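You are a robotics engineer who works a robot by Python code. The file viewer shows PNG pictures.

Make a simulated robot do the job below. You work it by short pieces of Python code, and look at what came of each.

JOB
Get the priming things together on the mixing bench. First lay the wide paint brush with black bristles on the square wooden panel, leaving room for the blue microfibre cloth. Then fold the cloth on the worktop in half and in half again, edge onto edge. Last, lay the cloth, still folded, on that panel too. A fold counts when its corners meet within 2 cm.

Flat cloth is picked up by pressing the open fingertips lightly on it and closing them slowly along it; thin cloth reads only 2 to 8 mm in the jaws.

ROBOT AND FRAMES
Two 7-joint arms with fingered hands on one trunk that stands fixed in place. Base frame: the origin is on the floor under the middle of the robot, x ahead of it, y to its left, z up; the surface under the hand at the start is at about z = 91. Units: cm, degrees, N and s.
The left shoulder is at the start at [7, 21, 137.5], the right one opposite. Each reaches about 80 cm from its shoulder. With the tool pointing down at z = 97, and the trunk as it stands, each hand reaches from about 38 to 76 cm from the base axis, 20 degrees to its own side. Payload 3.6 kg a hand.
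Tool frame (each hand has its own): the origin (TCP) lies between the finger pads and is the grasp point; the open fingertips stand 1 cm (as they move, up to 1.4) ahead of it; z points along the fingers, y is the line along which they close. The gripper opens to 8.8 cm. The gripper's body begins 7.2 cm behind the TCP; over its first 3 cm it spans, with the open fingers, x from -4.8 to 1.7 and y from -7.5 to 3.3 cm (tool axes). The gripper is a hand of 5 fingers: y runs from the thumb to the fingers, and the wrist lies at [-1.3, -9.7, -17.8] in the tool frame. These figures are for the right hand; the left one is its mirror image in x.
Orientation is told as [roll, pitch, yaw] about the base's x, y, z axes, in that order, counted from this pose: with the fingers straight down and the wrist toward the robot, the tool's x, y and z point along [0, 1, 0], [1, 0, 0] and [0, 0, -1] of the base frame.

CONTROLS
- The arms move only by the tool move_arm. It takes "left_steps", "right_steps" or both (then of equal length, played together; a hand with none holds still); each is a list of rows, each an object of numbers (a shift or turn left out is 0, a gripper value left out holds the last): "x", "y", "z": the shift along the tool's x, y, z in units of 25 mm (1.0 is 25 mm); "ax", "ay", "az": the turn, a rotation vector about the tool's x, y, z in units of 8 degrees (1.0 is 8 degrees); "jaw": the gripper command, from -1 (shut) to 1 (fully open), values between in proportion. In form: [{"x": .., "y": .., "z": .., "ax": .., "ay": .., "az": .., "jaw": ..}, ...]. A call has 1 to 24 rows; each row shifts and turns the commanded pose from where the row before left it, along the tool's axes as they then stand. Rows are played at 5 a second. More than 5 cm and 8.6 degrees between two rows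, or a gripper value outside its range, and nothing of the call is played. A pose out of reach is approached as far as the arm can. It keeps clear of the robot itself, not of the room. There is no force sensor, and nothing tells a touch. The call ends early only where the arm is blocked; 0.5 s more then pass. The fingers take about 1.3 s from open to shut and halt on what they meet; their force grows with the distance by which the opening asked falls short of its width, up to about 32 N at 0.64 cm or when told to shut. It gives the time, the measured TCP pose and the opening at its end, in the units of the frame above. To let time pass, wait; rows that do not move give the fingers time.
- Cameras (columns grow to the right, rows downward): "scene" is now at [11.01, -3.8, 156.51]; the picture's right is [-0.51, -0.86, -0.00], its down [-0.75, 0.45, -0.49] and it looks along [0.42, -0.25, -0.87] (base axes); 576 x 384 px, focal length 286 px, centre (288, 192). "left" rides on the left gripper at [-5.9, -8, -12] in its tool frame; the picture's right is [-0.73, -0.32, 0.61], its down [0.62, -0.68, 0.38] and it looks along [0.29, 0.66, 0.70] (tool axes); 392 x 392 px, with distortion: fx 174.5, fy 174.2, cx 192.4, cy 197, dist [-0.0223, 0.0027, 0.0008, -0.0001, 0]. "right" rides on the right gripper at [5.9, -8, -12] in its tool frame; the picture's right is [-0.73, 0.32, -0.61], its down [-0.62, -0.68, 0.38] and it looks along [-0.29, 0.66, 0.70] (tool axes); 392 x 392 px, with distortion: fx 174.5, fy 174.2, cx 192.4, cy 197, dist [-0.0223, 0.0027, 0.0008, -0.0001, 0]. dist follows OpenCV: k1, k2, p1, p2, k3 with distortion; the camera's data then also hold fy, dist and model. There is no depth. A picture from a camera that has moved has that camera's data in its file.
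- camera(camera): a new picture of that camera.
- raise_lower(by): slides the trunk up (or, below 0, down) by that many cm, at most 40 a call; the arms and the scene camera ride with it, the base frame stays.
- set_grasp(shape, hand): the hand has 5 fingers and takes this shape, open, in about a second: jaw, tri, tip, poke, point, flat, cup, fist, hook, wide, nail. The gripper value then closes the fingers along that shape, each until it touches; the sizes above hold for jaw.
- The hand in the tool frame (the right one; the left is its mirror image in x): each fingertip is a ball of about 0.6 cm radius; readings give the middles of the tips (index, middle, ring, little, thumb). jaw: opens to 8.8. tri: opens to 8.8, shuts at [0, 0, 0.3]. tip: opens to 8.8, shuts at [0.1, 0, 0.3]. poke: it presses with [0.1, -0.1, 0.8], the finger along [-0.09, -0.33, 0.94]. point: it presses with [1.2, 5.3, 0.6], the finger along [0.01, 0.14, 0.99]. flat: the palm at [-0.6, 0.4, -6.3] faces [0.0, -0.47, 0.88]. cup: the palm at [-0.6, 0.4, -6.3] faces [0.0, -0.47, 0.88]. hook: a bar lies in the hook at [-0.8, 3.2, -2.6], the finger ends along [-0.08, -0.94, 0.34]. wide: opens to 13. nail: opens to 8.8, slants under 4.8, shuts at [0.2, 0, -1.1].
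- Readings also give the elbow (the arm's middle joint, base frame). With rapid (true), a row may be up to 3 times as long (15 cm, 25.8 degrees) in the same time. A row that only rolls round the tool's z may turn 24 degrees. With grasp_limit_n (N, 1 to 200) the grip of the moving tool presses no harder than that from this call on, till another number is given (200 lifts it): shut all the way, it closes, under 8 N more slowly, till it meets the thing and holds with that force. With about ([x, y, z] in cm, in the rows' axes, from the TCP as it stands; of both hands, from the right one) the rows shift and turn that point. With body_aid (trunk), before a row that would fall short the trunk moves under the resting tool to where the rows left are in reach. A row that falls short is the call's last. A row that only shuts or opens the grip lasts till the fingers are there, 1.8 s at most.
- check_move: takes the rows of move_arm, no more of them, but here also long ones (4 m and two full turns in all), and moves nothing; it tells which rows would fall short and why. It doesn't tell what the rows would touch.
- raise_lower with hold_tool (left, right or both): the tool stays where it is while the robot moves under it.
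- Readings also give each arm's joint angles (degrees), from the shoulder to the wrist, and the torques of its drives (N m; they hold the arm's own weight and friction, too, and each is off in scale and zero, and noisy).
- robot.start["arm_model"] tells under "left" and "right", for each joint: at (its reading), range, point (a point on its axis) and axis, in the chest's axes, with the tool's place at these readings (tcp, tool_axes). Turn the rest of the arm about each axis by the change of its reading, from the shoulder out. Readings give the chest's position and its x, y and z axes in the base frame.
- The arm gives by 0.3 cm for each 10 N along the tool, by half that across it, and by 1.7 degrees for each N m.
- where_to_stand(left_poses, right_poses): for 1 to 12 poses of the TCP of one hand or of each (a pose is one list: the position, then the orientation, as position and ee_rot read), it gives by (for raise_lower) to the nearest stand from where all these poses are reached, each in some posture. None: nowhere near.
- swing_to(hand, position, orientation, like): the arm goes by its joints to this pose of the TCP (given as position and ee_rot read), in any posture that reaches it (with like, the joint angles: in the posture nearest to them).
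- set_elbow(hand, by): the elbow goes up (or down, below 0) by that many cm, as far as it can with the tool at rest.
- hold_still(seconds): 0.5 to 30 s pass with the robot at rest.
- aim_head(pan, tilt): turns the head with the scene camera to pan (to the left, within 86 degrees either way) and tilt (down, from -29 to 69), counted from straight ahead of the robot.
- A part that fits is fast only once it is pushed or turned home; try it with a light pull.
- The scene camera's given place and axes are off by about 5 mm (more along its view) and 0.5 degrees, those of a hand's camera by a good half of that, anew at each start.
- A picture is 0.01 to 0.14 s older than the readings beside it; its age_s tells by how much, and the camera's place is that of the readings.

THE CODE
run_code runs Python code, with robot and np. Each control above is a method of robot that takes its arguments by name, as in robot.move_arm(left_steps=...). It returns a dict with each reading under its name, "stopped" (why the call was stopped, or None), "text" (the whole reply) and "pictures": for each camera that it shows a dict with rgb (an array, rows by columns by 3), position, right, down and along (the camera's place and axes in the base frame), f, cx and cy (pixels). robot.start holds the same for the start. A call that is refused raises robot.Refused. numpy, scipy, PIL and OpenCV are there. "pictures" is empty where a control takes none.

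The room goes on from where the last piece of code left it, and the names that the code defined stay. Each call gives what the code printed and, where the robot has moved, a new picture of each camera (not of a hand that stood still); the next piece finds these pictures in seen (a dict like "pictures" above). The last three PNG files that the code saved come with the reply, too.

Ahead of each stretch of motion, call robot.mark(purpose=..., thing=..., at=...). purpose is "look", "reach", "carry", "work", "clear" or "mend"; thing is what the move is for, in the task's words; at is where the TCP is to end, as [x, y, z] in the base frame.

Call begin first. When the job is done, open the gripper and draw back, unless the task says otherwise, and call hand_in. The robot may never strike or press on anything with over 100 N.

Request:
begin()

```text
The code runs in /workdir/runs/start0.
time_s: 0.0
left_position: [28.2, -4.28, 107.2]
left_ee_rot: [0.1, 0.1, 0.0]
left_opening: 8.77
left_shape: jaw
left_fingertips: [[-0.51, 4.9, 0.2], [0.9, 4.98, 0.34], [2.28, 5.02, -0.08], [3.53, 4.85, -1.64], [0.08, -5.06, 0.14]]
left_joint angles: [109.0, -15.9, -126.3, 133.0, 55.7, -80.9, 157.5]
left_joint torques: [10.05, 0.7, 3.76, 0.32, -0.12, -0.43, -0.06]
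left_elbow: [34.91, 10.69, 145.43]
right_position: [31.98, -48.76, 116.7]
right_ee_rot: [0.1, 0.1, 0.0]
right_opening: 8.73
right_shape: jaw
right_fingertips: [[0.57, 4.89, 0.11], [-0.95, 4.99, 0.33], [-2.3, 4.93, -0.04], [-3.62, 4.82, -1.49], [-0.03, -4.99, 0.08]]
right_joint angles: [34.3, 127.4, -67.5, 125.2, 103.4, -15.5, 0.0]
right_joint torques: [2.28, 7.77, 3.75, -1.75, 0.03, 0.39, -0.04]
right_elbow: [-1.25, -46.98, 151.86]
trunk travel left (down, up): [-91.1, 2.9]
chest position: [0.32, -0.3, 137.53]
chest axes: [[1.0, 0.0, -0.0014], [0.0, 1.0, 0.0021], [0.0014, -0.0021, 1.0]]
head pan, tilt: [-31.0, 60.7]
at 0 s; pictures: scene, right, left
```

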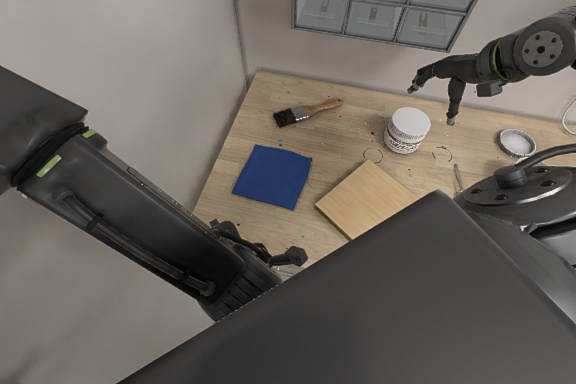

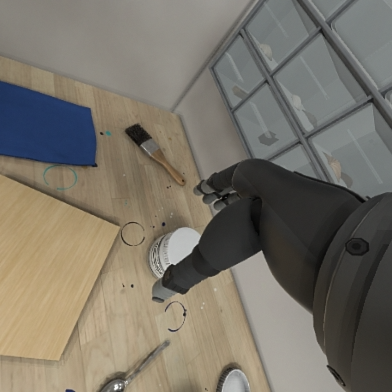

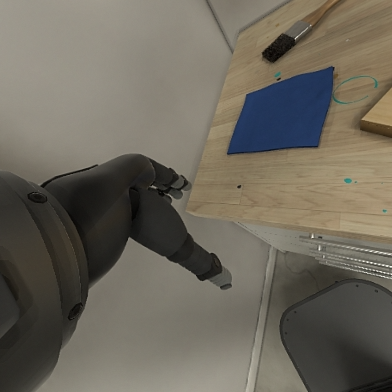

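```python
import numpy as np, cv2, json
from PIL import Image
S=robot.start
print(S.keys())
for k,p in S['pictures'].items():
    print(k,{a:(b if a!='rgb' else b.shape) for a,b in p.items()})
print(json.dumps(S['arm_model'],default=lambda o:np.array(o).tolist()))
def save(p,name,scale=3,box=None):
    im=p['rgb'] if isinstance(p,dict) else p
    if box is not None:
        im=im[box[1]:box[3],box[0]:box[2]]
    im=cv2.resize(np.ascontiguousarray(im),None,fx=scale,fy=scale,interpolation=cv2.INTER_CUBIC)
    Image.fromarray(im).save(name)
P0=S['pictures']
save(P0['scene'],'a.png',4,(180,50,480,290))
save(P0['right'],'b.png',3)
save(P0['left'],'c.png',3)
```

```text
dict_keys(['stopped', 'text', 'time_s', 'left_position', 'left_ee_rot', 'left_opening', 'left_shape', 'left_fingertips', 'left_joint angles', 'left_joint torques', 'left_elbow', 'right_position', 'right_ee_rot', 'right_opening', 'right_shape', 'right_fingertips', 'right_joint angles', 'right_joint torques', 'right_elbow', 'trunk travel left (down, up)', 'chest position', 'chest axes', 'head pan, tilt', 'pictures', 'arm_model'])
scene {'position': array([ 11.01,  -3.8 , 156.51]), 'right': array([-0.5147, -0.8574, -0.0011]), 'down': array([-0.7486,  0.4499, -0.487 ]), 'along': array([ 0.418 , -0.2498, -0.8734]), 'f': 286.5, 'cx': 288.0, 'cy': 192.0, 'age_s': 0.099, 'rgb': (384, 576, 3)}
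right {'position': array([ 24.1 , -42.92, 128.68]), 'right': array([ 0.3256, -0.7266,  0.605 ]), 'down': array([-0.6809, -0.6242, -0.3831]), 'along': array([ 0.6561, -0.2872, -0.698 ]), 'f': 174.5, 'cx': 192.4, 'cy': 197.0, 'fy': 174.2, 'dist': array([-0.0223,  0.0027,  0.0008, -0.0001,  0.    ]), 'model': 'radial', 'age_s': 0.084, 'rgb': (392, 392, 3)}
left {'position': array([ 20.1 , -10.22, 119.28]), 'right': array([-0.3242, -0.725 , -0.6078]), 'down': array([-0.6819,  0.6243, -0.381 ]), 'along': array([ 0.6557,  0.291 , -0.6967]), 'f': 174.5, 'cx': 192.4, 'cy': 197.0, 'fy': 174.2, 'dist': array([-0.0223,  0.0027,  0.0008, -0.0001,  0.    ]), 'model': 'radial', 'age_s': 0.088, 'rgb': (392, 392, 3)}
{"left": {"at": [108.97, -15.92, -126.35, 133.05, 55.73, -80.87, 157.49], "range": [[-66.0, 170.0], [-23.0, 147.0], [-147.0, 147.0], [2.0, 144.0], [-164.0, 164.0], [-81.0, 81.0], [-172.0, 172.0]], "point": [[6.81, 14.52, -0.01], [6.81, 21.31, -0.02], [15.17, 18.8, 2.87], [34.65, 10.66, 7.79], [30.66, 5.0, 0.91], [18.16, -2.54, -12.47], [21.47, -2.55, -16.85]], "axis": [[0.0, -1.0, 0.0021], [-0.3265, 0.002, 0.9452], [-0.909, 0.2736, -0.3145], [0.4166, 0.5685, -0.7094], [0.6316, 0.3803, 0.6756], [-0.3057, 0.923, -0.2337], [-0.6032, 0.0022, 0.7976]], "slides": [false, false, false, false, false, false, false], "tcp": [27.87, -3.84, -30.23], "tool_axes": [[-0.0004, 1.0, -0.003], [1.0, 0.0004, 0.0017], [0.0017, -0.003, -1.0]]}, "right": {"at": [34.31, 127.36, -67.53, 125.24, 103.39, -15.48, -0.01], "range": [[-66.0, 170.0], [-23.0, 147.0], [-147.0, 147.0], [2.0, 144.0], [-164.0, 164.0], [-81.0, 81.0], [-172.0, 172.0]], "point": [[6.81, -13.95, 0.05], [6.81, -20.74, 0.07], [3.65, -28.05, 4.69], [-1.58, -46.73, 14.35], [6.23, -49.57, 9.22], [21.96, -49.58, -2.81], [25.28, -49.58,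 -7.2]], "axis": [[0.0, -1.0, 0.0021], [-0.8252, -0.0012, -0.5648], [-0.3427, -0.7938, 0.5024], [0.591, 0.2335, 0.7722], [0.7942, -0.0006, -0.6076], [0.0007, -1.0, 0.0019], [0.6033, -0.0011, -0.7975]], "slides": [false, false, false, false, false, false, false], "tcp": [31.68, -48.35, -20.58], "tool_axes": [[-0.0009, 1.0, -0.002], [1.0, 0.0009, 0.0018], [0.0018, -0.002, -1.0]]}}
at 0 s; pictures: a.png, b.png, c.png
```

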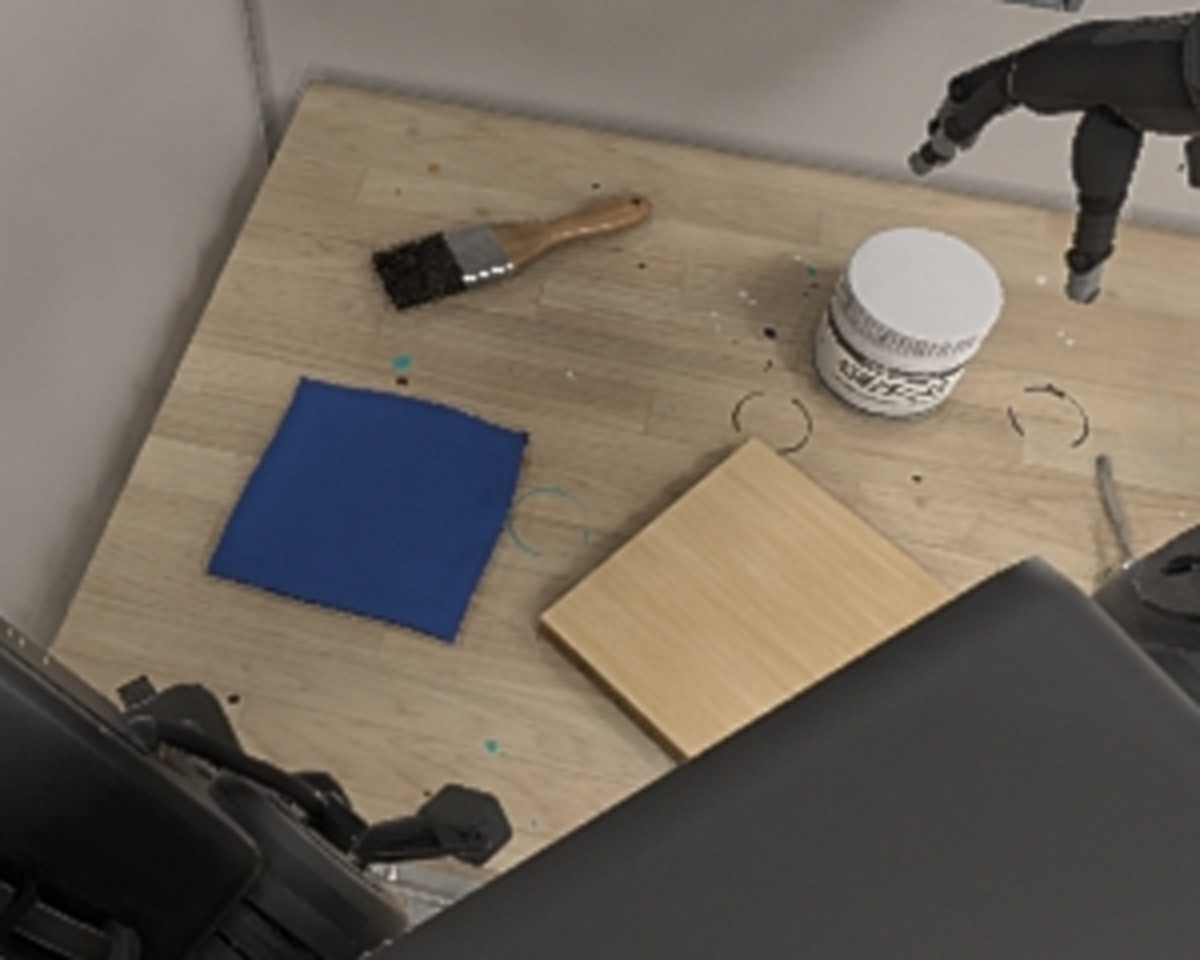

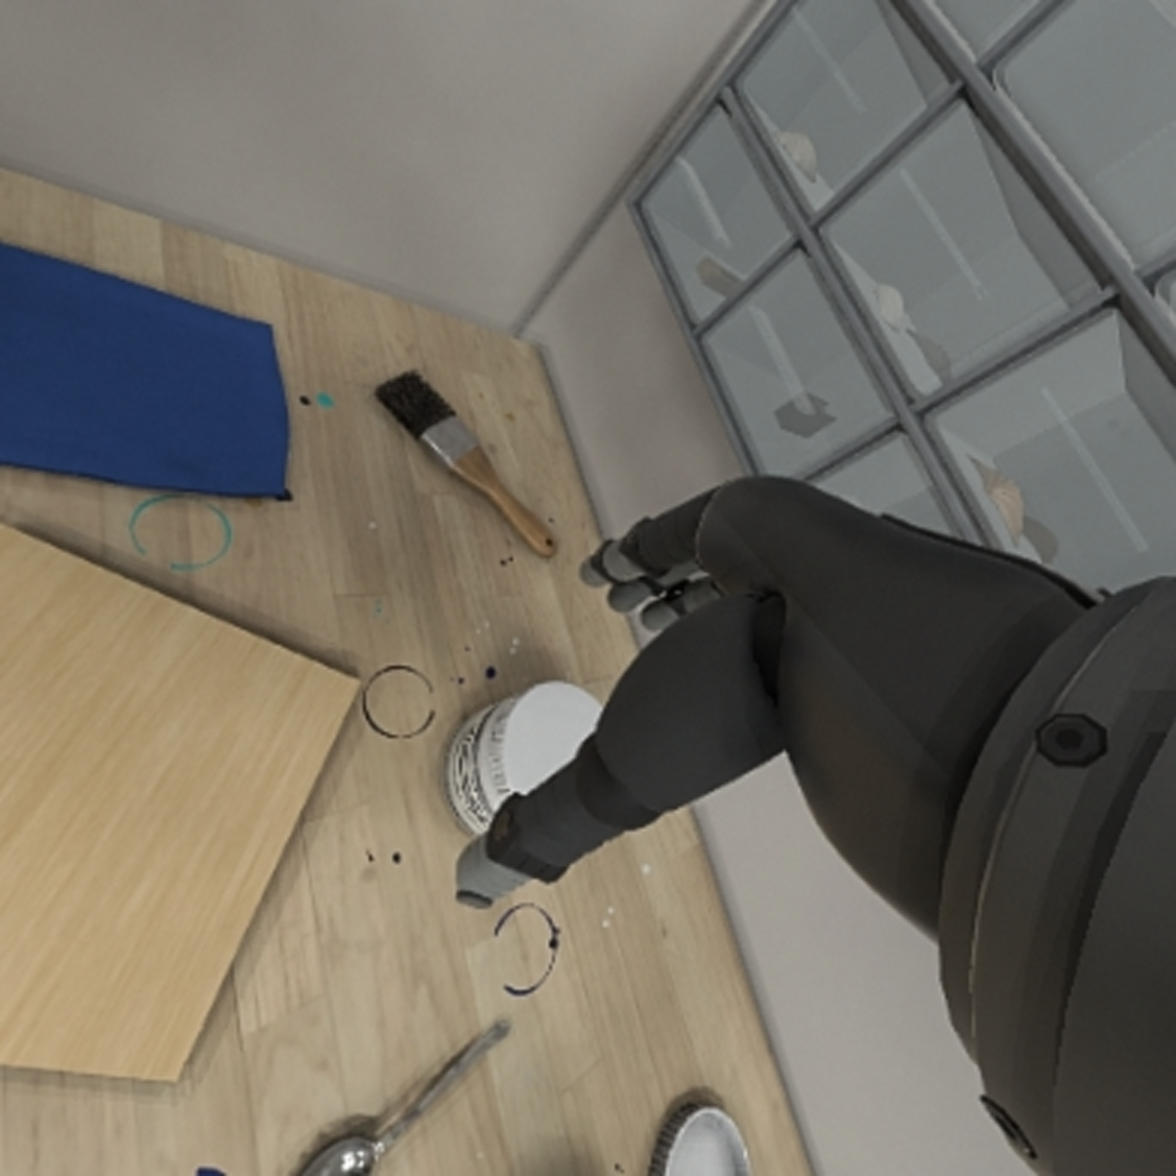

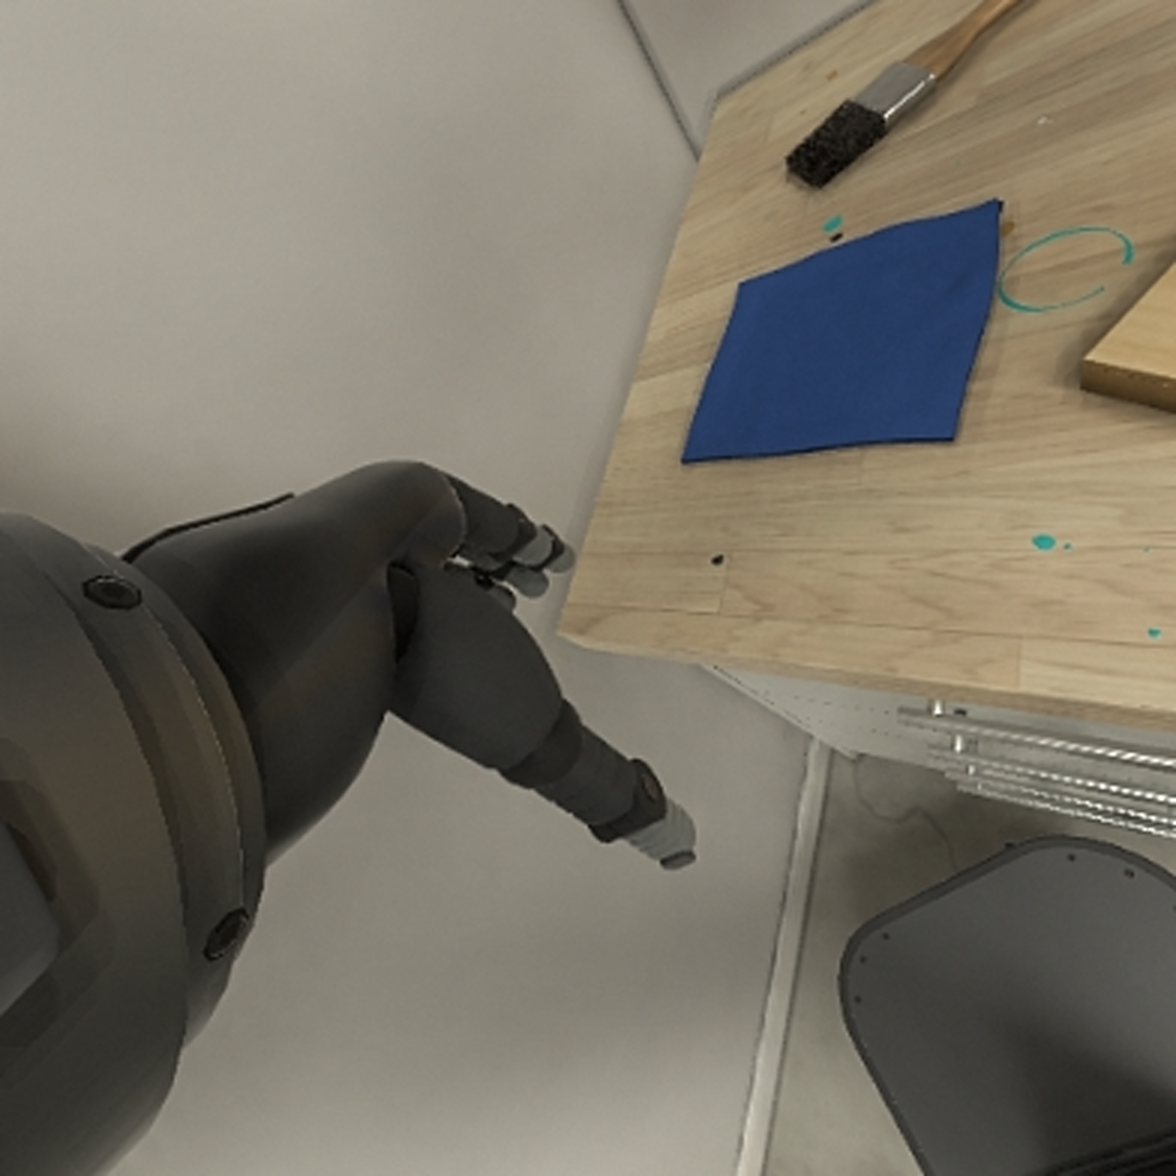

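```python
from scipy.spatial.transform import Rotation as Rot
def ray(p,u,v):
    if 'dist' in p:
        K=np.array([[p['f'],0,p['cx']],[0,p['fy'],p['cy']],[0,0,1]])
        x,y=cv2.undistortPoints(np.array([[[u,v]]],float),K,np.array(p['dist']))[0,0]
    else:
        x,y=(u-p['cx'])/p['f'],(v-p['cy'])/p['f']
    d=np.array(p['right'])*x+np.array(p['down'])*y+np.array(p['along'])
    return np.array(p['position'],float),d/np.linalg.norm(d)
def onz(p,u,v,z):
    o,d=ray(p,u,v); return o+d*(z-o[2])/d[2]
def proj(p,X):
    X=np.atleast_2d(np.array(X,float))-p['position']
    c=np.stack([X@p['right'],X@p['down'],X@p['along']],1)
    x=c[:,0]/c[:,2];y=c[:,1]/c[:,2]
    if 'dist' in p:
        k1,k2,p1,p2,k3=p['dist'];r2=x*x+y*y;g=1+k1*r2+k2*r2**2+k3*r2**3
        x,y=x*g+2*p1*x*y+p2*(r2+2*x*x),y*g+p1*(r2+2*y*y)+2*p2*x*y
    return np.stack([x*p['f']+p['cx'],y*p.get('fy',p['f'])+p['cy']],1)
def tri(obs):
    A=np.zeros((3,3));b=np.zeros(3);R=[]
    for p,u,v in obs:
        o,d=ray(p,u,v);M=np.eye(3)-np.outer(d,d);A+=M;b+=M@o;R.append((o,M))
    X=np.linalg.solve(A,b)
    return X.round(2),[round(float(np.linalg.norm(M@(X-o))),2) for o,M in R]
sc=lambda u,v:(P0['scene'],180+u/4,50+v/4)
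rr=lambda u,v:(P0['right'],u/3,v/3)
ll=lambda u,v:(P0['left'],u/3,v/3)
F={'teal':[sc(402,362),rr(325,400),ll(833,223)],
'blk':[sc(402,381),rr(305,400),ll(836,237)],
'white':[sc(570,374),rr(372,525),ll(1043,121)],
'c_farL':[sc(303,378),rr(271,325),ll(740,283)],
'c_farR':[sc(527,433),rr(288,497),ll(1000,200)],
'c_nearL':[sc(207,573),ll(682,462)],
'c_nearR':[sc(454,642),ll(953,440)],
'teal2':[sc(491,746),ll(1043,542)],
'blk2':[sc(234,699),ll(717,560)],
'blk3':[sc(770,332),rr(491,673)],
'blk4':[sc(917,479),rr(396,857)],
'panel_far':[sc(753,436),rr(359,681)],
'panel_left':[sc(541,619),ll(1084,359)],
'hole':[sc(635,203),rr(549,542)],
'bench_corner':[sc(312,85),rr(535,345),ll(718,97)],
}
for k,v in F.items(): print(k,tri(v),[onz(*o,91).round(1) for o in v])
```

```text
teal (array([ 57.65, -29.71,  91.28]), [0.46, 0.47, 0.37]) [array([ 58.2, -29.5,  91. ]), array([ 57.3, -29.8,  91. ]), array([ 58.4, -30.4,  91. ])]
blk (array([ 56.18, -28.84,  91.28]), [0.45, 0.44, 0.36]) [array([ 56.7, -28.6,  91. ]), array([ 55.9, -28.9,  91. ]), array([ 56.9, -29.5,  91. ])]
white (array([ 50.51, -39.47,  91.32]), [0.41, 0.47, 0.32]) [array([ 51. , -39.3,  91. ]), array([ 50.2, -39.6,  91. ]), array([ 51.2, -40.2,  91. ])]
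c_farL (array([ 59.69, -22.7 ,  91.79]), [0.41, 0.43, 0.36]) [array([ 60.6, -22.6,  91. ]), array([ 59.8, -22.5,  91. ]), array([ 61.2, -23.4,  91. ])]
c_farR (array([ 47.58, -33.87,  91.62]), [0.45, 0.44, 0.33]) [array([ 48.2, -33.8,  91. ]), array([ 47.5, -33.9,  91. ]), array([ 48.5, -34.8,  91. ])]
c_nearL (array([ 49.88, -10.18,  90.73]), [0.41, 0.41]) [array([49.6, -9.7, 91. ]), array([ 49.7, -10.6,  91. ])]
c_nearR (array([ 36.01, -20.63,  93.21]), [0.29, 0.29]) [array([ 37.1, -21. ,  91. ]), array([ 37.2, -21.8,  91. ])]
teal2 (array([ 27.99, -17.83,  97.4 ]), [0.17, 0.17]) [array([ 30. , -19.3,  91. ]), array([ 30.1, -20.2,  91. ])]
blk2 (array([41.62, -7.76, 89.45]), [0.37, 0.37]) [array([40.7, -7.3, 91. ]), array([40.7, -8.2, 91. ])]
blk3 (array([ 46.93, -55.03,  89.77]), [0.31, 0.31]) [array([ 46.6, -54.2,  91. ]), array([ 45.9, -54.6,  91. ])]
blk4 (array([ 31.12, -55.09,  90.38]), [0.32, 0.32]) [array([ 31.3, -54.5,  91. ]), array([ 30.7, -55. ,  91. ])]
panel_far (array([ 38.79, -46.14,  92.53]), [0.37, 0.37]) [array([ 39.9, -47.2,  91. ]), array([ 39. , -46.3,  91. ])]
panel_left (array([ 33.63, -24.96,  95.87]), [0.14, 0.14]) [array([ 35.6, -26.6,  91. ]), array([ 36.3, -28.1,  91. ])]
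hole (array([ 62.22, -53.22,  91.18]), [0.15, 0.15]) [array([ 62.5, -53.5,  91. ]), array([ 62.2, -53.2,  91. ])]
bench_corner (array([ 87.6 , -38.25,  91.49]), [0.41, 0.49, 0.51]) [array([ 88.2, -38.1,  91. ]), array([ 87.5, -38.4,  91. ]), array([ 90.1, -39.4,  91. ])]
at 0 s; pictures: none, as the robot has not moved
```

```python
from scipy.optimize import least_squares
def adj(p,e):
    # e: shift (cam axes, cm), rot (cam axes, deg)
    R=np.stack([p['right'],p['down'],p['along']],1)
    q=dict(p); q['position']=np.array(p['position'])+R@e[:3]
    R2=R@Rot.from_rotvec(np.radians(e[3:])).as_matrix()
    q['right'],q['down'],q['along']=R2.T
    return q
names=['scene','right','left']
def nm(p): return [n for n in names if P0[n] is p][0]
flat=['teal','blk','white','teal2','blk2','blk3','blk4']
keys=list(F)
def res(x):
    E={n:x[6*i:6*i+6] for i,n in enumerate(names)}; z=x[18]
    r=[]
    for n in names:
        s=1 if n=='scene' else .55
        r+=list(E[n][:3]/(np.array([.4,.4,.6])*s))+list(E[n][3:]/(.4*s))
    r.append((z-91)/1.0)
    C={n:adj(P0[n],E[n]) for n in names}
    for i,k in enumerate(keys):
        X=x[19+3*i:22+3*i]
        if k in flat: r.append((X[2]-z)/.02)
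        for p,u,v in F[k]:
            r+=list((proj(C[nm(p)],X)[0]-[u-.5,v-.5])/(.4 if k in flat else .8))
    return np.array(r)
x0=np.r_[np.zeros(18),91,np.concatenate([tri(F[k])[0] for k in keys])]
sol=least_squares(res,x0);x=sol.x
print(sol.cost,x[:19].round(2))
for i,k in enumerate(keys): print(k,x[19+3*i:22+3*i].round(2))
E={n:x[6*i:6*i+6] for i,n in enumerate(names)}
def ortho(p,z,xr=(10,95),yr=(-90,15),s=10,grid=10):
    xs=np.arange(xr[1],xr[0],-1/s);ys=np.arange(yr[1],yr[0],-1/s)
    XX,YY=np.meshgrid(xs,ys,indexing='ij')
    X=np.stack([XX.ravel(),YY.ravel(),np.full(XX.size,z)],1)
    uv=proj(p,X).astype(np.float32)
    bad=((X-p['position'])@p['along']<1); uv[bad]=-10
    im=cv2.remap(np.ascontiguousarray(p['rgb']),uv[:,0].reshape(XX.shape),uv[:,1].reshape(XX.shape),cv2.INTER_CUBIC)
    if grid:
        ov=im.copy()
        for gx in range(int(np.ceil(xr[0]/grid))*grid,int(xr[1])+1,grid):
            r=int(round((xr[1]-gx)*s));cv2.line(ov,(0,r),(im.shape[1],r),(255,0,0),1);cv2.putText(im,str(gx),(2,r-2),0,.45,(255,255,0),1);cv2.putText(ov,str(gx),(2,r-2),0,.45,(255,255,0),1)
        for gy in range(int(np.ceil(yr[0]/grid))*grid,int(yr[1])+1,grid):
            c=int(round((yr[1]-gy)*s));cv2.line(ov,(c,0),(c,im.shape[0]),(255,0,0),1);cv2.putText(im,str(gy),(c+2,12),0,.45,(255,255,0),1);cv2.putText(ov,str(gy),(c+2,12),0,.45,(255,255,0),1)
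        im=cv2.addWeighted(im,.6,ov,.4,0)
    return im
for n,f in zip(names,'abc'):
    Image.fromarray(ortho(adj(P0[n],E[n]),x[18])).save(f+'.png')
```

```text
5.483150930963984 [ 3.500e-01  5.000e-02  5.200e-01 -1.000e-02  3.300e-01 -1.800e-01
  1.600e-01 -1.600e-01  1.700e-01  1.100e-01  1.500e-01  6.000e-02
 -1.000e-02  2.300e-01 -7.000e-02 -1.100e-01  9.000e-02  1.900e-01
  9.142e+01]
teal [ 57.49 -29.86  91.43]
blk [ 56.03 -29.    91.43]
white [ 50.43 -39.57  91.42]
c_farL [ 59.48 -22.88  91.98]
c_farR [ 47.5  -34.03  91.7 ]
c_nearL [ 48.9  -10.41  91.61]
c_nearR [ 36.7  -21.47  91.34]
teal2 [ 29.69 -19.82  91.43]
blk2 [40.21 -8.05 91.42]
blk3 [ 46.14 -54.41  91.42]
blk4 [ 31.04 -54.81  91.42]
panel_far [ 38.47 -46.02  93.56]
panel_left [ 34.36 -26.11  93.87]
hole [ 60.91 -52.63  92.79]
bench_corner [ 86.83 -38.22  91.9 ]
at 0 s; pictures: a.png, b.png, c.png
```

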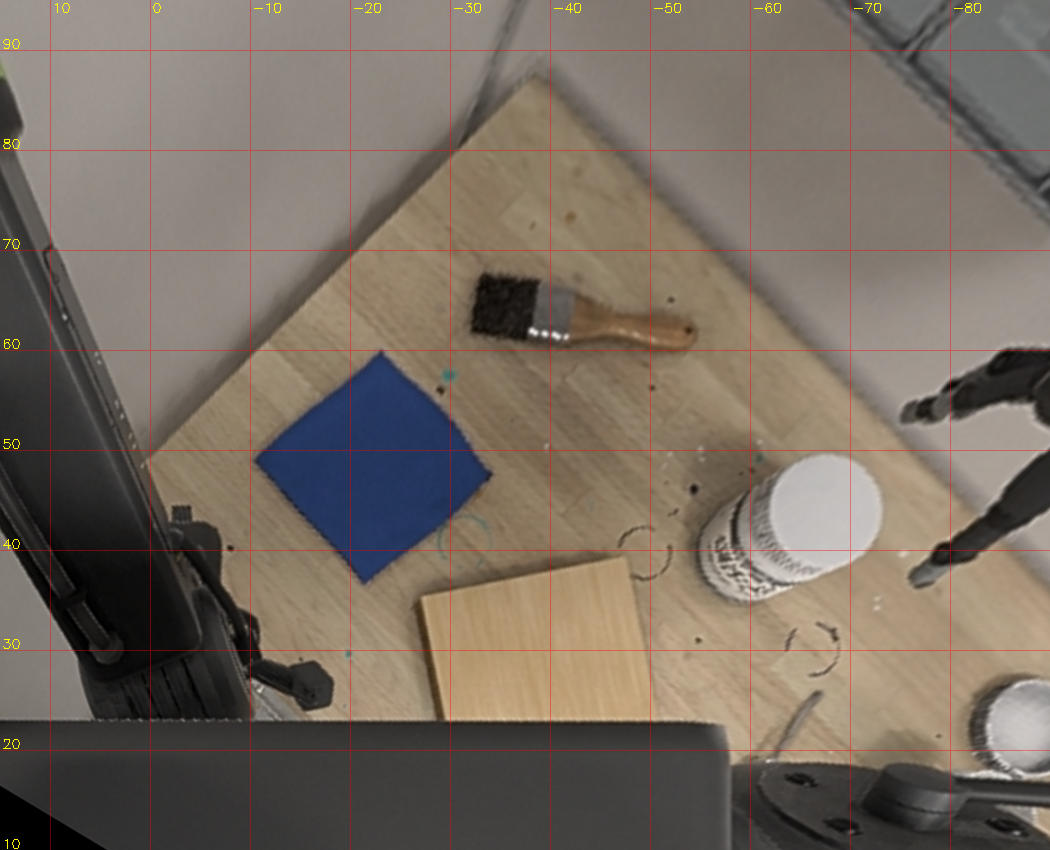

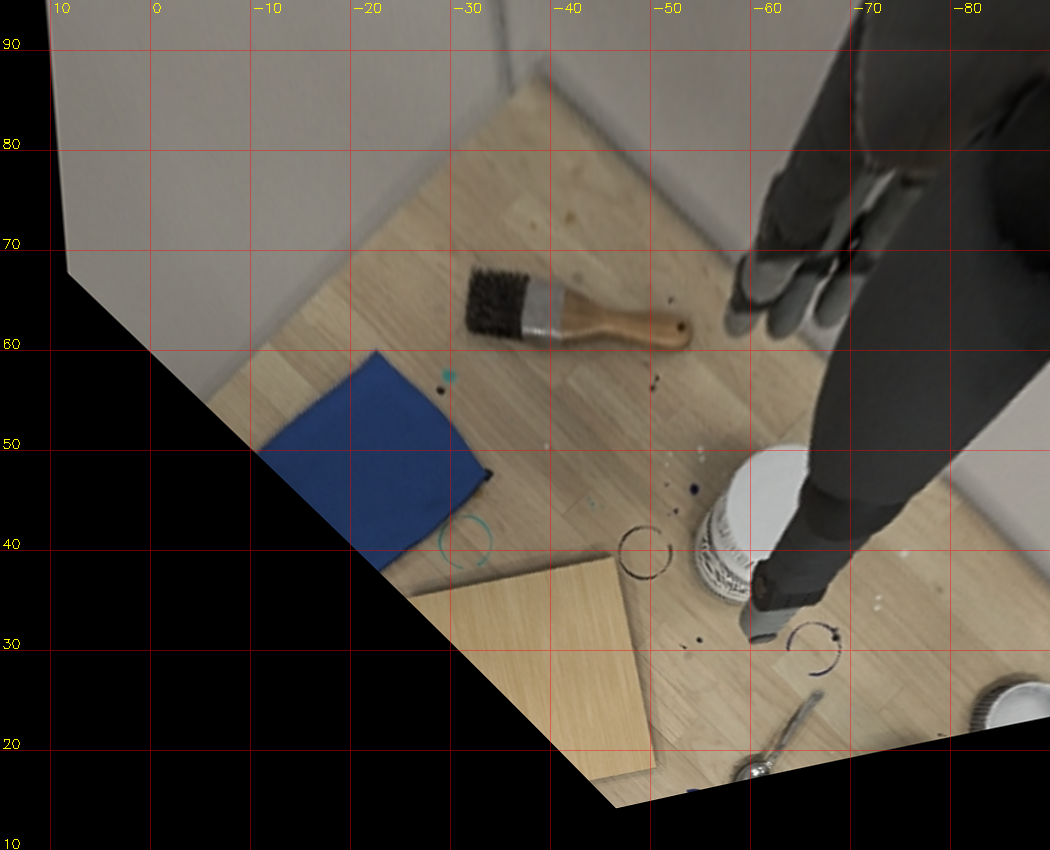

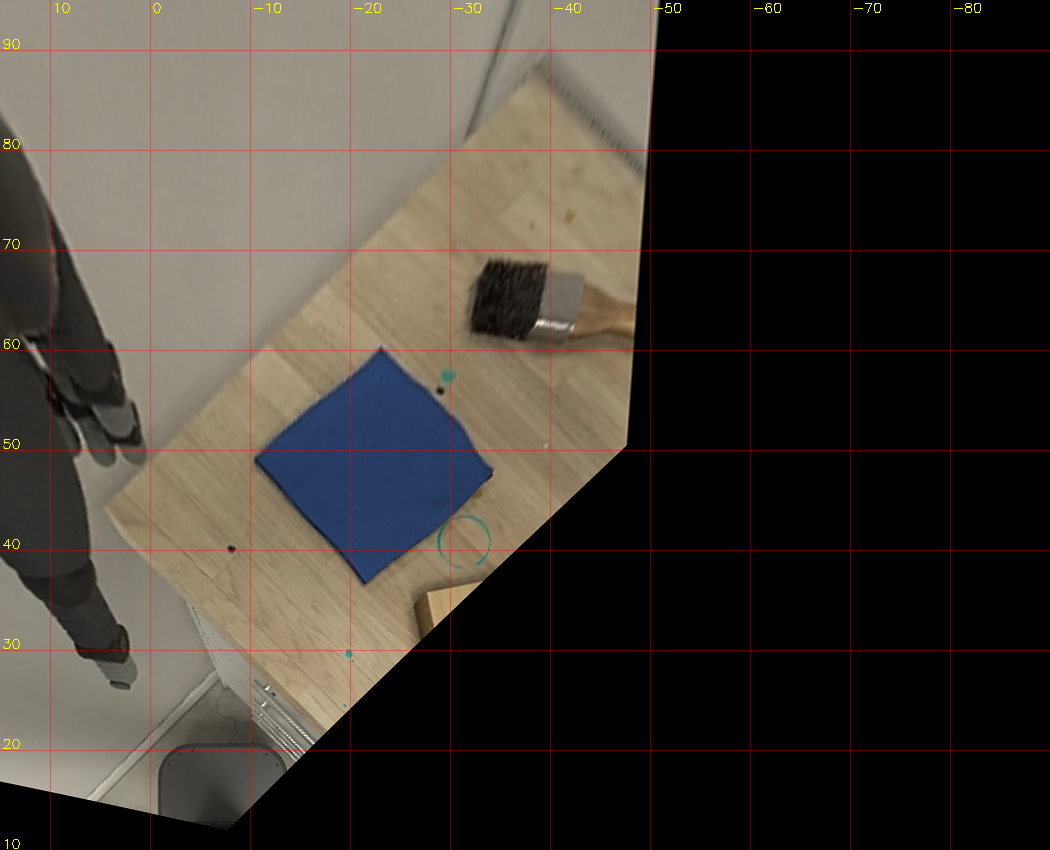

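```python
C0={n:adj(P0[n],E[n]) for n in names}
ims=[ortho(C0[n],92.8,(56,70),(-57,-28),30,2) for n in names]
Image.fromarray(np.vstack(ims)).save('a.png')
ims=[ortho(C0[n],93.6,(12,42),(-54,-22),18,2) for n in names[:2]]
Image.fromarray(np.hstack(ims)).save('b.png')
print('cab',tri([(C0['scene'],293,27),(C0['right'],630/3,205/3)]))
print('cab2',tri([(C0['scene'],345,35),(C0['right'],697/3,332/3)]))
print('tin',tri([(C0['scene'],180+925/4,50+284/4),(C0['right'],555/3,745/3)]))
R0=np.array([[0,1,0],[1,0,0],[0,0,-1]],float).T
def Rm(rpy): return Rot.from_euler('xyz',rpy,degrees=True).as_matrix()@R0
def rpy(R): return Rot.from_matrix(R@R0.T).as_euler('xyz',degrees=True)
AM=S['arm_model']
def fk(hand,q,chest=np.array([0.32,-0.3,137.53]),CA=np.array(S['chest axes']).T):
    m=AM[hand];R=np.eye(3);t=np.zeros(3);pts=[]
    for i in range(7):
        a=np.array(m['axis'][i]);p=np.array(m['point'][i]);pts.append(R@p+t)
        r=Rot.from_rotvec(a/np.linalg.norm(a)*np.radians(q[i]-m['at'][i])).as_matrix()
        t=R@(p-r@p)+t;R=R@r
    return CA@(R@np.array(m['tcp'])+t)+chest,CA@R@np.array(m['tool_axes']).T,np.array(pts)@CA.T+chest
print(fk('right',S['right_joint angles']))
print(robot.where_to_stand(right_poses=[[63,-41,92.3,0,0,-6],[33,-36,94.5,0,0,10]]))
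```

```text
cab (array([ 66.77, -39.29, 116.55]), [0.02, 0.02])
cab2 (array([ 57.48, -47.33, 117.33]), [0.19, 0.19])
tin (array([ 38.37, -56.99, 102.16]), [0.11, 0.11])
(array([ 31.97150058, -48.65610166, 116.83392442]), array([[ 1.25911206e-05,  1.00000290e+00,  4.54214556e-04],
       [ 1.00000427e+00, -1.87551969e-05, -8.26012825e-04],
       [-8.24385662e-04,  4.56028051e-04, -1.00000636e+00]]), array([[  7.13007   , -14.250105  , 137.541171  ],
       [  7.130099  , -21.040147  , 137.546912  ],
       [  3.97449258, -28.35594839, 142.16075568],
       [ -1.24675777, -47.04826927, 151.80172023],
       [  6.55623777, -49.88873541, 146.66128578],
       [ 22.27426102, -49.89808423, 134.61558252],
       [ 25.58835908, -49.89596656, 130.22110939]]))
{'stopped': None, 'text': 'by: -20.0', 'by': -20.0, 'pictures': {}}
at 0 s; pictures: scene, a.png, b.png
```

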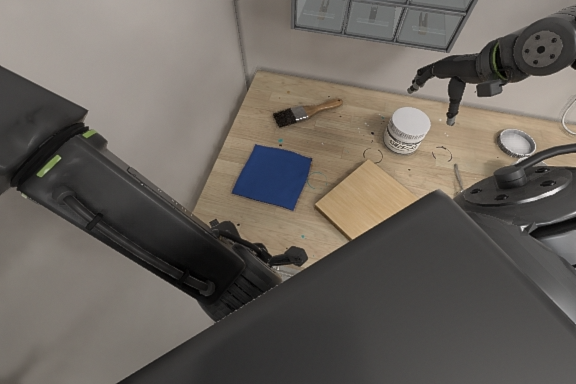

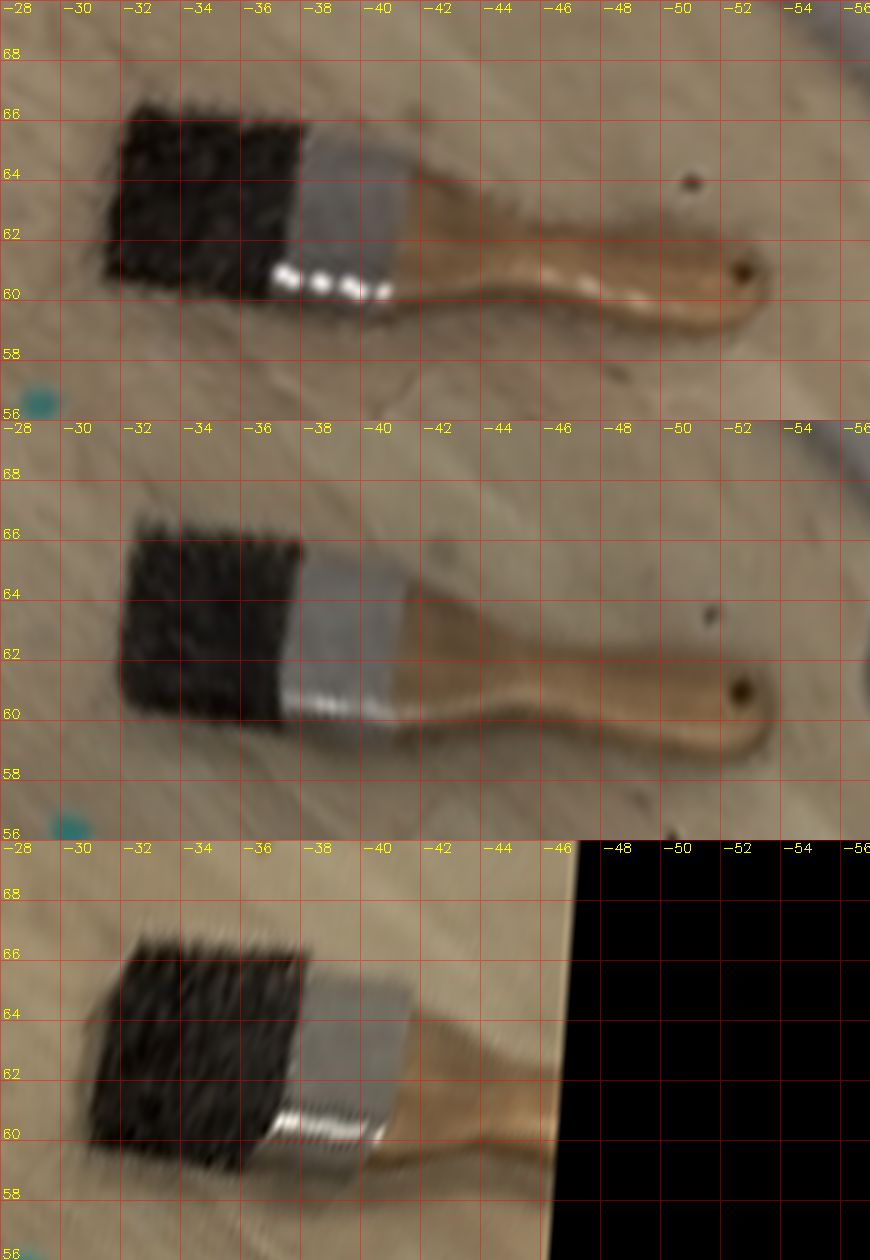

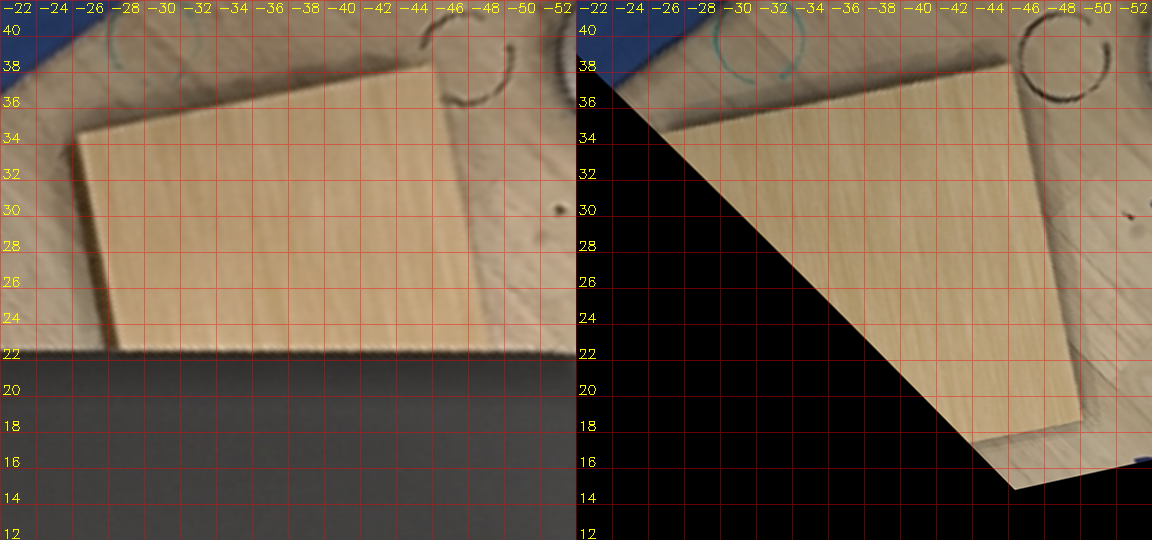

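```python
def rows_from(poses,p,R,jaws=None):
    rows=[]
    for i,(p2,R2) in enumerate(poses):
        d=R.T@(np.array(p2)-p)/2.5
        w=np.degrees(Rot.from_matrix(R.T@R2).as_rotvec())/8
        r=dict(x=d[0],y=d[1],z=d[2],ax=w[0],ay=w[1],az=w[2])
        if jaws is not None and jaws[i] is not None: r['jaw']=jaws[i]
        rows.append({k:float(v) for k,v in r.items()}); p,R=np.array(p2,float),R2
    return rows
cmd={h:(np.array(S[h+'_position']),Rm([0,0,0])) for h in ('left','right')}
def ik(hand,p,R,dz=0,q0=None,n=12,seed=0):
    m=AM[hand];lo,hi=np.array(m['range']).T;ch=np.array([0.32,-0.3,137.53+dz]);rng=np.random.default_rng(seed);out=[]
    def f(q):
        P,RR,_=fk(hand,q,ch)
        return np.r_[P-p,20*Rot.from_matrix(RR@R.T).as_rotvec(),0.02*((q-(lo+hi)/2)/((hi-lo)/2))**3]
    for i in range(n):
        s=least_squares(f,np.clip(q0 if (q0 is not None and i==0) else rng.uniform(lo,hi),lo+.1,hi-.1),bounds=(lo,hi),max_nfev=60)
        e=np.linalg.norm(s.fun[:6]); out.append((round(e,2),round(np.min(np.r_[s.x-lo,hi-s.x]),0),s.x.round(0),fk(hand,s.x,ch)[2][3].round(0)))
    out.sort(key=lambda o:(o[0]>0.1 and o[0],-o[1])); return out[0]
qr=np.array(S['right_joint angles']);ql=np.array(S['left_joint angles'])
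for dz in (0,-6,-10,-15,-20):
    print(dz,'pick',ik('right',np.array([62.5,-39.5,92.5]),Rm([0,0,-7]),dz,qr,2))
    print(dz,'far',ik('right',np.array([31,-35,94.5]),Rm([0,0,5]),dz,qr,2))
    print(dz,'near',ik('right',np.array([20,-36,94.5]),Rm([0,0,20]),dz,qr,2))
r=robot.check_move(right_steps=rows_from([([45,-40,104],Rm([0,0,-7])),([62.5,-39.5,98],Rm([0,0,-7])),([62.5,-39.5,92.5],Rm([0,0,-7]))],*cmd['right']));print(r['text'])
# wall corner: vertical line seen in the scene and left pictures
for p,pts in ((C0['scene'],[(180+248/4,50),(180+270/4,50+155/4)]),(C0['left'],[(620/3,0),(697/3,160/3)]),(C0['right'],[(520/3,330/3),(625/3,208/3)])):
    for u,v in pts:
        o,d=ray(p,u,v); print(o[:2].round(1),(d[:2]/np.linalg.norm(d[:2])).round(3),np.degrees(np.arctan2(d[1],d[0])).round(1))
print(onz(C0['left'],815/3,745/3,0),onz(C0['left'],755/3,1170/3,0))
```

```text
0 pick (np.float64(0.0), np.float64(49.0), array([ 49.,  43., -67.,  52.,  55., -32.,  25.]), array([ 26., -40., 123.]))
0 far (np.float64(0.0), np.float64(20.0), array([  2.,  88., -62., 124., -13., -33.,  96.]), array([  9., -52., 134.]))
0 near (np.float64(0.0), np.float64(18.0), array([  4.,  98., -85., 126., 119.,  30., -54.]), array([  7., -52., 139.]))
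-6 pick (np.float64(0.0), np.float64(42.0), array([ 54.,  51., -71.,  65.,  55., -39.,  31.]), array([ 25., -43., 120.]))
-6 far (np.float64(0.0), np.float64(10.0), array([ 20.,  98., -74., 134.,  -3., -33.,  91.]), array([  7., -52., 133.]))
-6 near (np.float64(0.0), np.float64(8.0), array([  1., 110., -81., 136., 117.,  30., -50.]), array([  7., -51., 139.]))
-10 pick (np.float64(0.0), np.float64(26.0), array([ 41.,  46., -37.,  71.,  44., -55.,  20.]), array([ 24., -42., 112.]))
-10 far (np.float64(0.0), np.float64(5.0), array([ 31., 104., -79., 139.,   8., -32.,  82.]), array([  5., -51., 132.]))
-10 near (np.float64(0.0), np.float64(2.0), array([ 12., 118., -88., 142., 117.,  24., -48.]), array([  5., -49., 139.]))
-15 pick (np.float64(0.0), np.float64(25.0), array([ 51.,  54., -51.,  76.,  52., -56.,  26.]), array([ 24., -44., 111.]))
-15 far (np.float64(0.17), np.float64(0.0), array([ 43., 111., -81., 144.,  28., -32.,  66.]), array([  2., -51., 129.]))
-15 near (np.float64(1.2), np.float64(0.0), array([  48.,  131., -103.,  144.,   94.,   -5.,  -28.]), array([ -7., -46., 134.]))
-20 pick (np.float64(0.0), np.float64(15.0), array([ 50.,  52., -41.,  79.,  50., -66.,  23.]), array([ 24., -44., 106.]))
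-20 far (np.float64(1.4), np.float64(0.0), array([ 40., 118., -68., 144.,  55., -28.,  48.]), array([  0., -49., 128.]))
-20 near (np.float64(2.45), np.float64(0.0), array([  84.,  144., -104.,  144.,  103.,  -43.,  -34.]), array([-16., -41., 119.]))
every row is in reach
right fingertips at the last pose, as now bent (base frame): [[67.3, -39.5, 92.3], [67.3, -40.9, 92.2], [67.1, -42.3, 92.5], [66.7, -43.5, 94.1], [57.4, -38.8, 92.4]]
[11.  -4.2] [ 0.932 -0.363] -21.3
[11.  -4.2] [ 0.932 -0.362] -21.2
[ 19.9 -10.1] [ 0.944 -0.331] -19.3
[ 19.9 -10.1] [ 0.944 -0.331] -19.3
[ 24.4 -43. ] [0.994 0.109] 6.3
[ 24.4 -43. ] [0.996 0.09 ] 5.2
[53.01483844  5.900921    0.        ] [-0.93369801 56.67544072  0.        ]
at 0 s; pictures: scene
```

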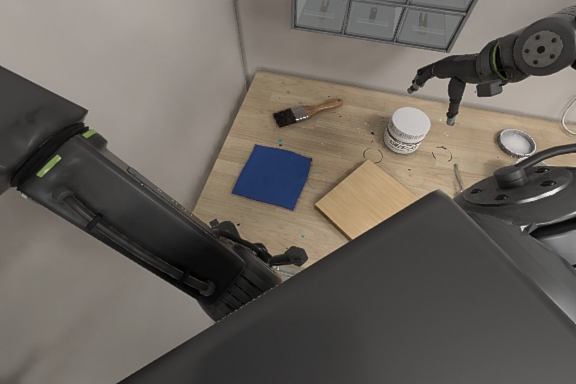

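```python
from scipy.interpolate import PchipInterpolator
def path(hand,wps,step=3.0,rstep=6.0,n=None,ease=True,start=None):
    # wps: list of (position, rpy); smooth path from the commanded pose
    p0,Rr=start if start is not None else cmd[hand]
    Ps=[np.array(p0,float)]+[np.array(w[0],float) for w in wps]
    Rs=[Rr]+[Rm(w[1]) if np.shape(w[1])==(3,) else w[1] for w in wps]
    V=[np.zeros(3)]+[np.degrees(Rot.from_matrix(r@Rr.T).as_rotvec()) for r in Rs[1:]]
    d=[max(np.linalg.norm(Ps[i+1]-Ps[i])/step,np.linalg.norm(V[i+1]-V[i])/rstep,1e-3) for i in range(len(wps))]
    t=np.r_[0,np.cumsum(d)]
    f=PchipInterpolator(t,np.c_[np.array(Ps),np.array(V)])
    if n is None: n=int(np.ceil(t[-1]*(1.25 if ease else 1)))
    s=np.arange(1,n+1)/n
    if ease: s=.5*s+.5*(3*s**2-2*s**3)
    return [(f(a*t[-1])[:3],Rot.from_rotvec(np.radians(f(a*t[-1])[3:])).as_matrix()@Rr) for a in s]
LOG=[];PICS=[]
jawc={'left':1.,'right':1.}
def report(r,hand):
    print('t',r['time_s'],'stopped',r['stopped'])
    for k in ('position','ee_rot','opening','fingertips','joint angles','joint torques','elbow'): print(' ',k,r[hand+'_'+k])
    print('  cmd',cmd[hand][0].round(2),rpy(cmd[hand][1]).round(1),'chest',r['chest position'])
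def tips(r,hand):
    return np.array(r[hand+'_position'])+np.array(r[hand+'_fingertips'])@Rm(r[hand+'_ee_rot']).T
def go(hand,poses,jaw=None,quiet=False,**kw):
    n=len(poses)
    if jaw is None: jaws=[None]*n
    elif np.isscalar(jaw): jaws=list(np.linspace(jawc[hand],jaw,n+1)[1:])
    else: jaws=list(jaw)
    rows=rows_from(poses,*cmd[hand],jaws)
    r=robot.move_arm(**{hand+'_steps':rows},**kw)
    cmd[hand]=(np.array(poses[-1][0],float),poses[-1][1])
    js=[j for j in jaws if j is not None]
    if js: jawc[hand]=js[-1]
    if r['stopped']:
        print(r['text']); cmd[hand]=(np.array(r[hand+'_position']),Rm(r[hand+'_ee_rot']))
    LOG.append((hand,jawc[hand],cmd[hand],r))
    if not quiet: report(r,hand)
    return r
def chk(hand,poses,start=None):
    out=robot.check_move(**{hand+'_steps':rows_from(poses,*(start or cmd[hand]))}); print(out['text']); return out
ps=path('right',[([49,-42,103],[0,0,-5]),([61.5,-39.6,97.5],[0,0,-8])])
print(len(ps)); chk('right',ps)
robot.mark(purpose='reach',thing='wide paint brush with black bristles',at=[62.5,-39.7,92.9])
r=go('right',ps,jaw=0.7); print(r['pictures'].keys())
```

```text
16
every row is in reach
right fingertips at the last pose, as now bent (base frame): [[66.3, -39.7, 97.3], [66.2, -41.1, 97.2], [66.0, -42.4, 97.5], [65.6, -43.7, 99.1], [56.4, -38.8, 97.4]]
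t 4.5 stopped None
  position [61.25, -39.53, 97.57]
  ee_rot [0.1, 0.0, -7.8]
  opening 7.69
  fingertips [[0.41, 4.01, 0.47], [-0.94, 4.25, 0.35], [-2.32, 4.46, 0.05], [-3.5, 4.34, -1.35], [0.0, -4.44, 0.23]]
  joint angles [46.9, 50.9, -60.4, 68.5, 48.8, -41.8, 31.8]
  joint torques [14.83, 5.25, 4.71, 2.01, -0.27, 0.3, 0.03]
  elbow [23.47, -43.29, 123.87]
  cmd [ 61.5 -39.6  97.5] [ 0.  0. -8.] chest [0.39, -0.13, 137.42]
dict_keys([])
at 4 s; pictures: scene, right
```

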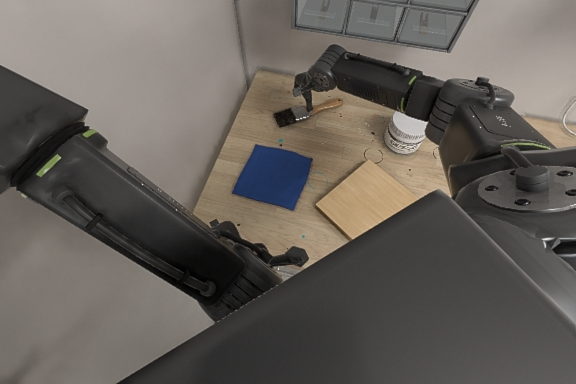

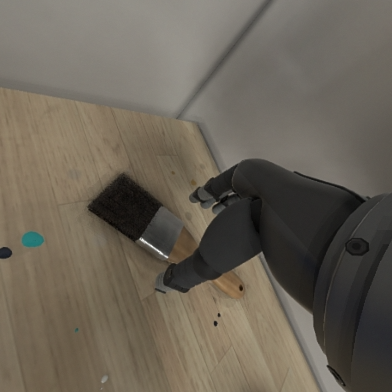

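```python
P1=dict(seen)
save(P1['right'],'a.png',4,(0,140,280,392))
def blob(p,u,v,rad=4):
    im=p['rgb'].astype(float);u0,v0=int(round(u)),int(round(v))
    x0,x1,y0,y1=max(u0-rad,0),min(u0+rad+1,im.shape[1]),max(v0-rad,0),min(v0+rad+1,im.shape[0])
    w=im[y0:y1,x0:x1]; bg=np.median(np.r_[w[0],w[-1],w[:,0],w[:,-1]],0)
    d=np.linalg.norm(w-bg,axis=2); d=np.clip(d-0.35*d.max(),0,None)
    Y,X=np.mgrid[y0:y1,x0:x1]; return (X*d).sum()/d.sum(),(Y*d).sum()/d.sum()
OBS={k:[(nm(p),p,u-.5,v-.5) for p,u,v in v_] for k,v_ in F.items()}
for k in flat+['hole']:
    OBS[k]=[(n,p,*blob(p,u,v,{'teal':5,'teal2':6}.get(k,2))) for n,p,u,v in OBS[k]]
p=P1['right']
OBS['teal'].append(('right',p,*blob(p,32,239,14)))
OBS['blk'].append(('right',p,*blob(p,5,253,9)))
OBS['white'].append(('right',p,*blob(p,104,379,6)))
OBS['hole'].append(('right',p,*blob(p,241,288,3)))
OBS['dot5']=[('right',p,*blob(p,215,323,4)),('right',P0['right'],*blob(P0['right'],503/3,562/3,1)),('scene',P0['scene'],*blob(P0['scene'],180+642/4,50+265/4,2))]
flat.append('dot5')
def BA(off=0.5,verbose=True):
    keys=list(OBS)
    def res(x):
        Ee={n:x[6*i:6*i+6] for i,n in enumerate(names)}; z=x[18]; r=[]
        for n in names:
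            s=1 if n=='scene' else .55
            r+=list(Ee[n][:3]/(np.array([.4,.4,.6])*s))+list(Ee[n][3:]/(.4*s))
        r.append((z-91)/1.0); cache={}
        for i,k in enumerate(keys):
            X=x[19+3*i:22+3*i]
            if k in flat: r.append((X[2]-z)/.02)
            for n,p,u,v in OBS[k]:
                if id(p) not in cache: cache[id(p)]=adj(p,Ee[n])
                r+=list((proj(cache[id(p)],X)[0]-[u+off,v+off])/(.4 if k in flat else .9))
        return np.array(r)
    x0=np.r_[np.zeros(18),91,np.concatenate([tri([o[1:] for o in OBS[k]])[0] for k in keys])]
    s=least_squares(res,x0,loss='soft_l1');x=s.x
    cov=np.linalg.inv(s.jac.T@s.jac)
    print('cost',round(s.cost,1),'z',x[18].round(2),'+-',np.sqrt(cov[18,18]).round(2),x[:18].round(2))
    X={k:x[19+3*i:22+3*i] for i,k in enumerate(keys)}
    if verbose:
        for k in keys: print(k,X[k].round(2))
    return {n:x[6*i:6*i+6] for i,n in enumerate(names)},x[18],X
BA(0.5,False)
E,ZT,XP=BA(0.0)
Image.fromarray(ortho(adj(p,E['right']),ZT+1.4,(56,70),(-57,-28),35,2)).save('b.png')
print(proj(adj(p,E['right']),tips(r,'right')))
```

```text
cost 20.3 z 91.03 +- 0.26 [ 0.3   0.    0.33 -0.    0.33 -0.03  0.11 -0.09  0.23  0.04  0.14 -0.01
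 -0.04  0.25 -0.15 -0.03 -0.01  0.44]
cost 21.1 z 91.13 +- 0.26 [ 0.36  0.02  0.35 -0.06  0.35  0.01  0.11 -0.11  0.16 -0.04  0.27  0.01
 -0.01  0.28 -0.13 -0.04  0.01  0.47]
teal [ 57.52 -29.95  91.13]
blk [ 56.08 -29.16  91.13]
white [ 50.46 -39.74  91.14]
c_farL [ 59.55 -22.98  91.8 ]
c_farR [ 47.51 -34.14  91.5 ]
c_nearL [ 48.94 -10.4   91.55]
c_nearR [ 36.77 -21.52  91.06]
teal2 [ 29.68 -19.86  91.13]
blk2 [40.35 -8.02 91.13]
blk3 [ 46.14 -54.61  91.13]
blk4 [ 30.96 -55.05  91.13]
panel_far [ 38.41 -46.14  93.42]
panel_left [ 34.38 -26.2   93.62]
hole [ 60.93 -52.91  92.6 ]
bench_corner [ 86.92 -38.44  91.75]
dot5 [ 56.31 -50.43  91.13]
[[193.20431858 199.27232023]
 [203.955718   205.230885  ]
 [215.46125909 210.70741787]
 [232.61420238 213.95245241]
 [161.56988323 284.50182956]]
at 4 s; pictures: a.png, b.png
```

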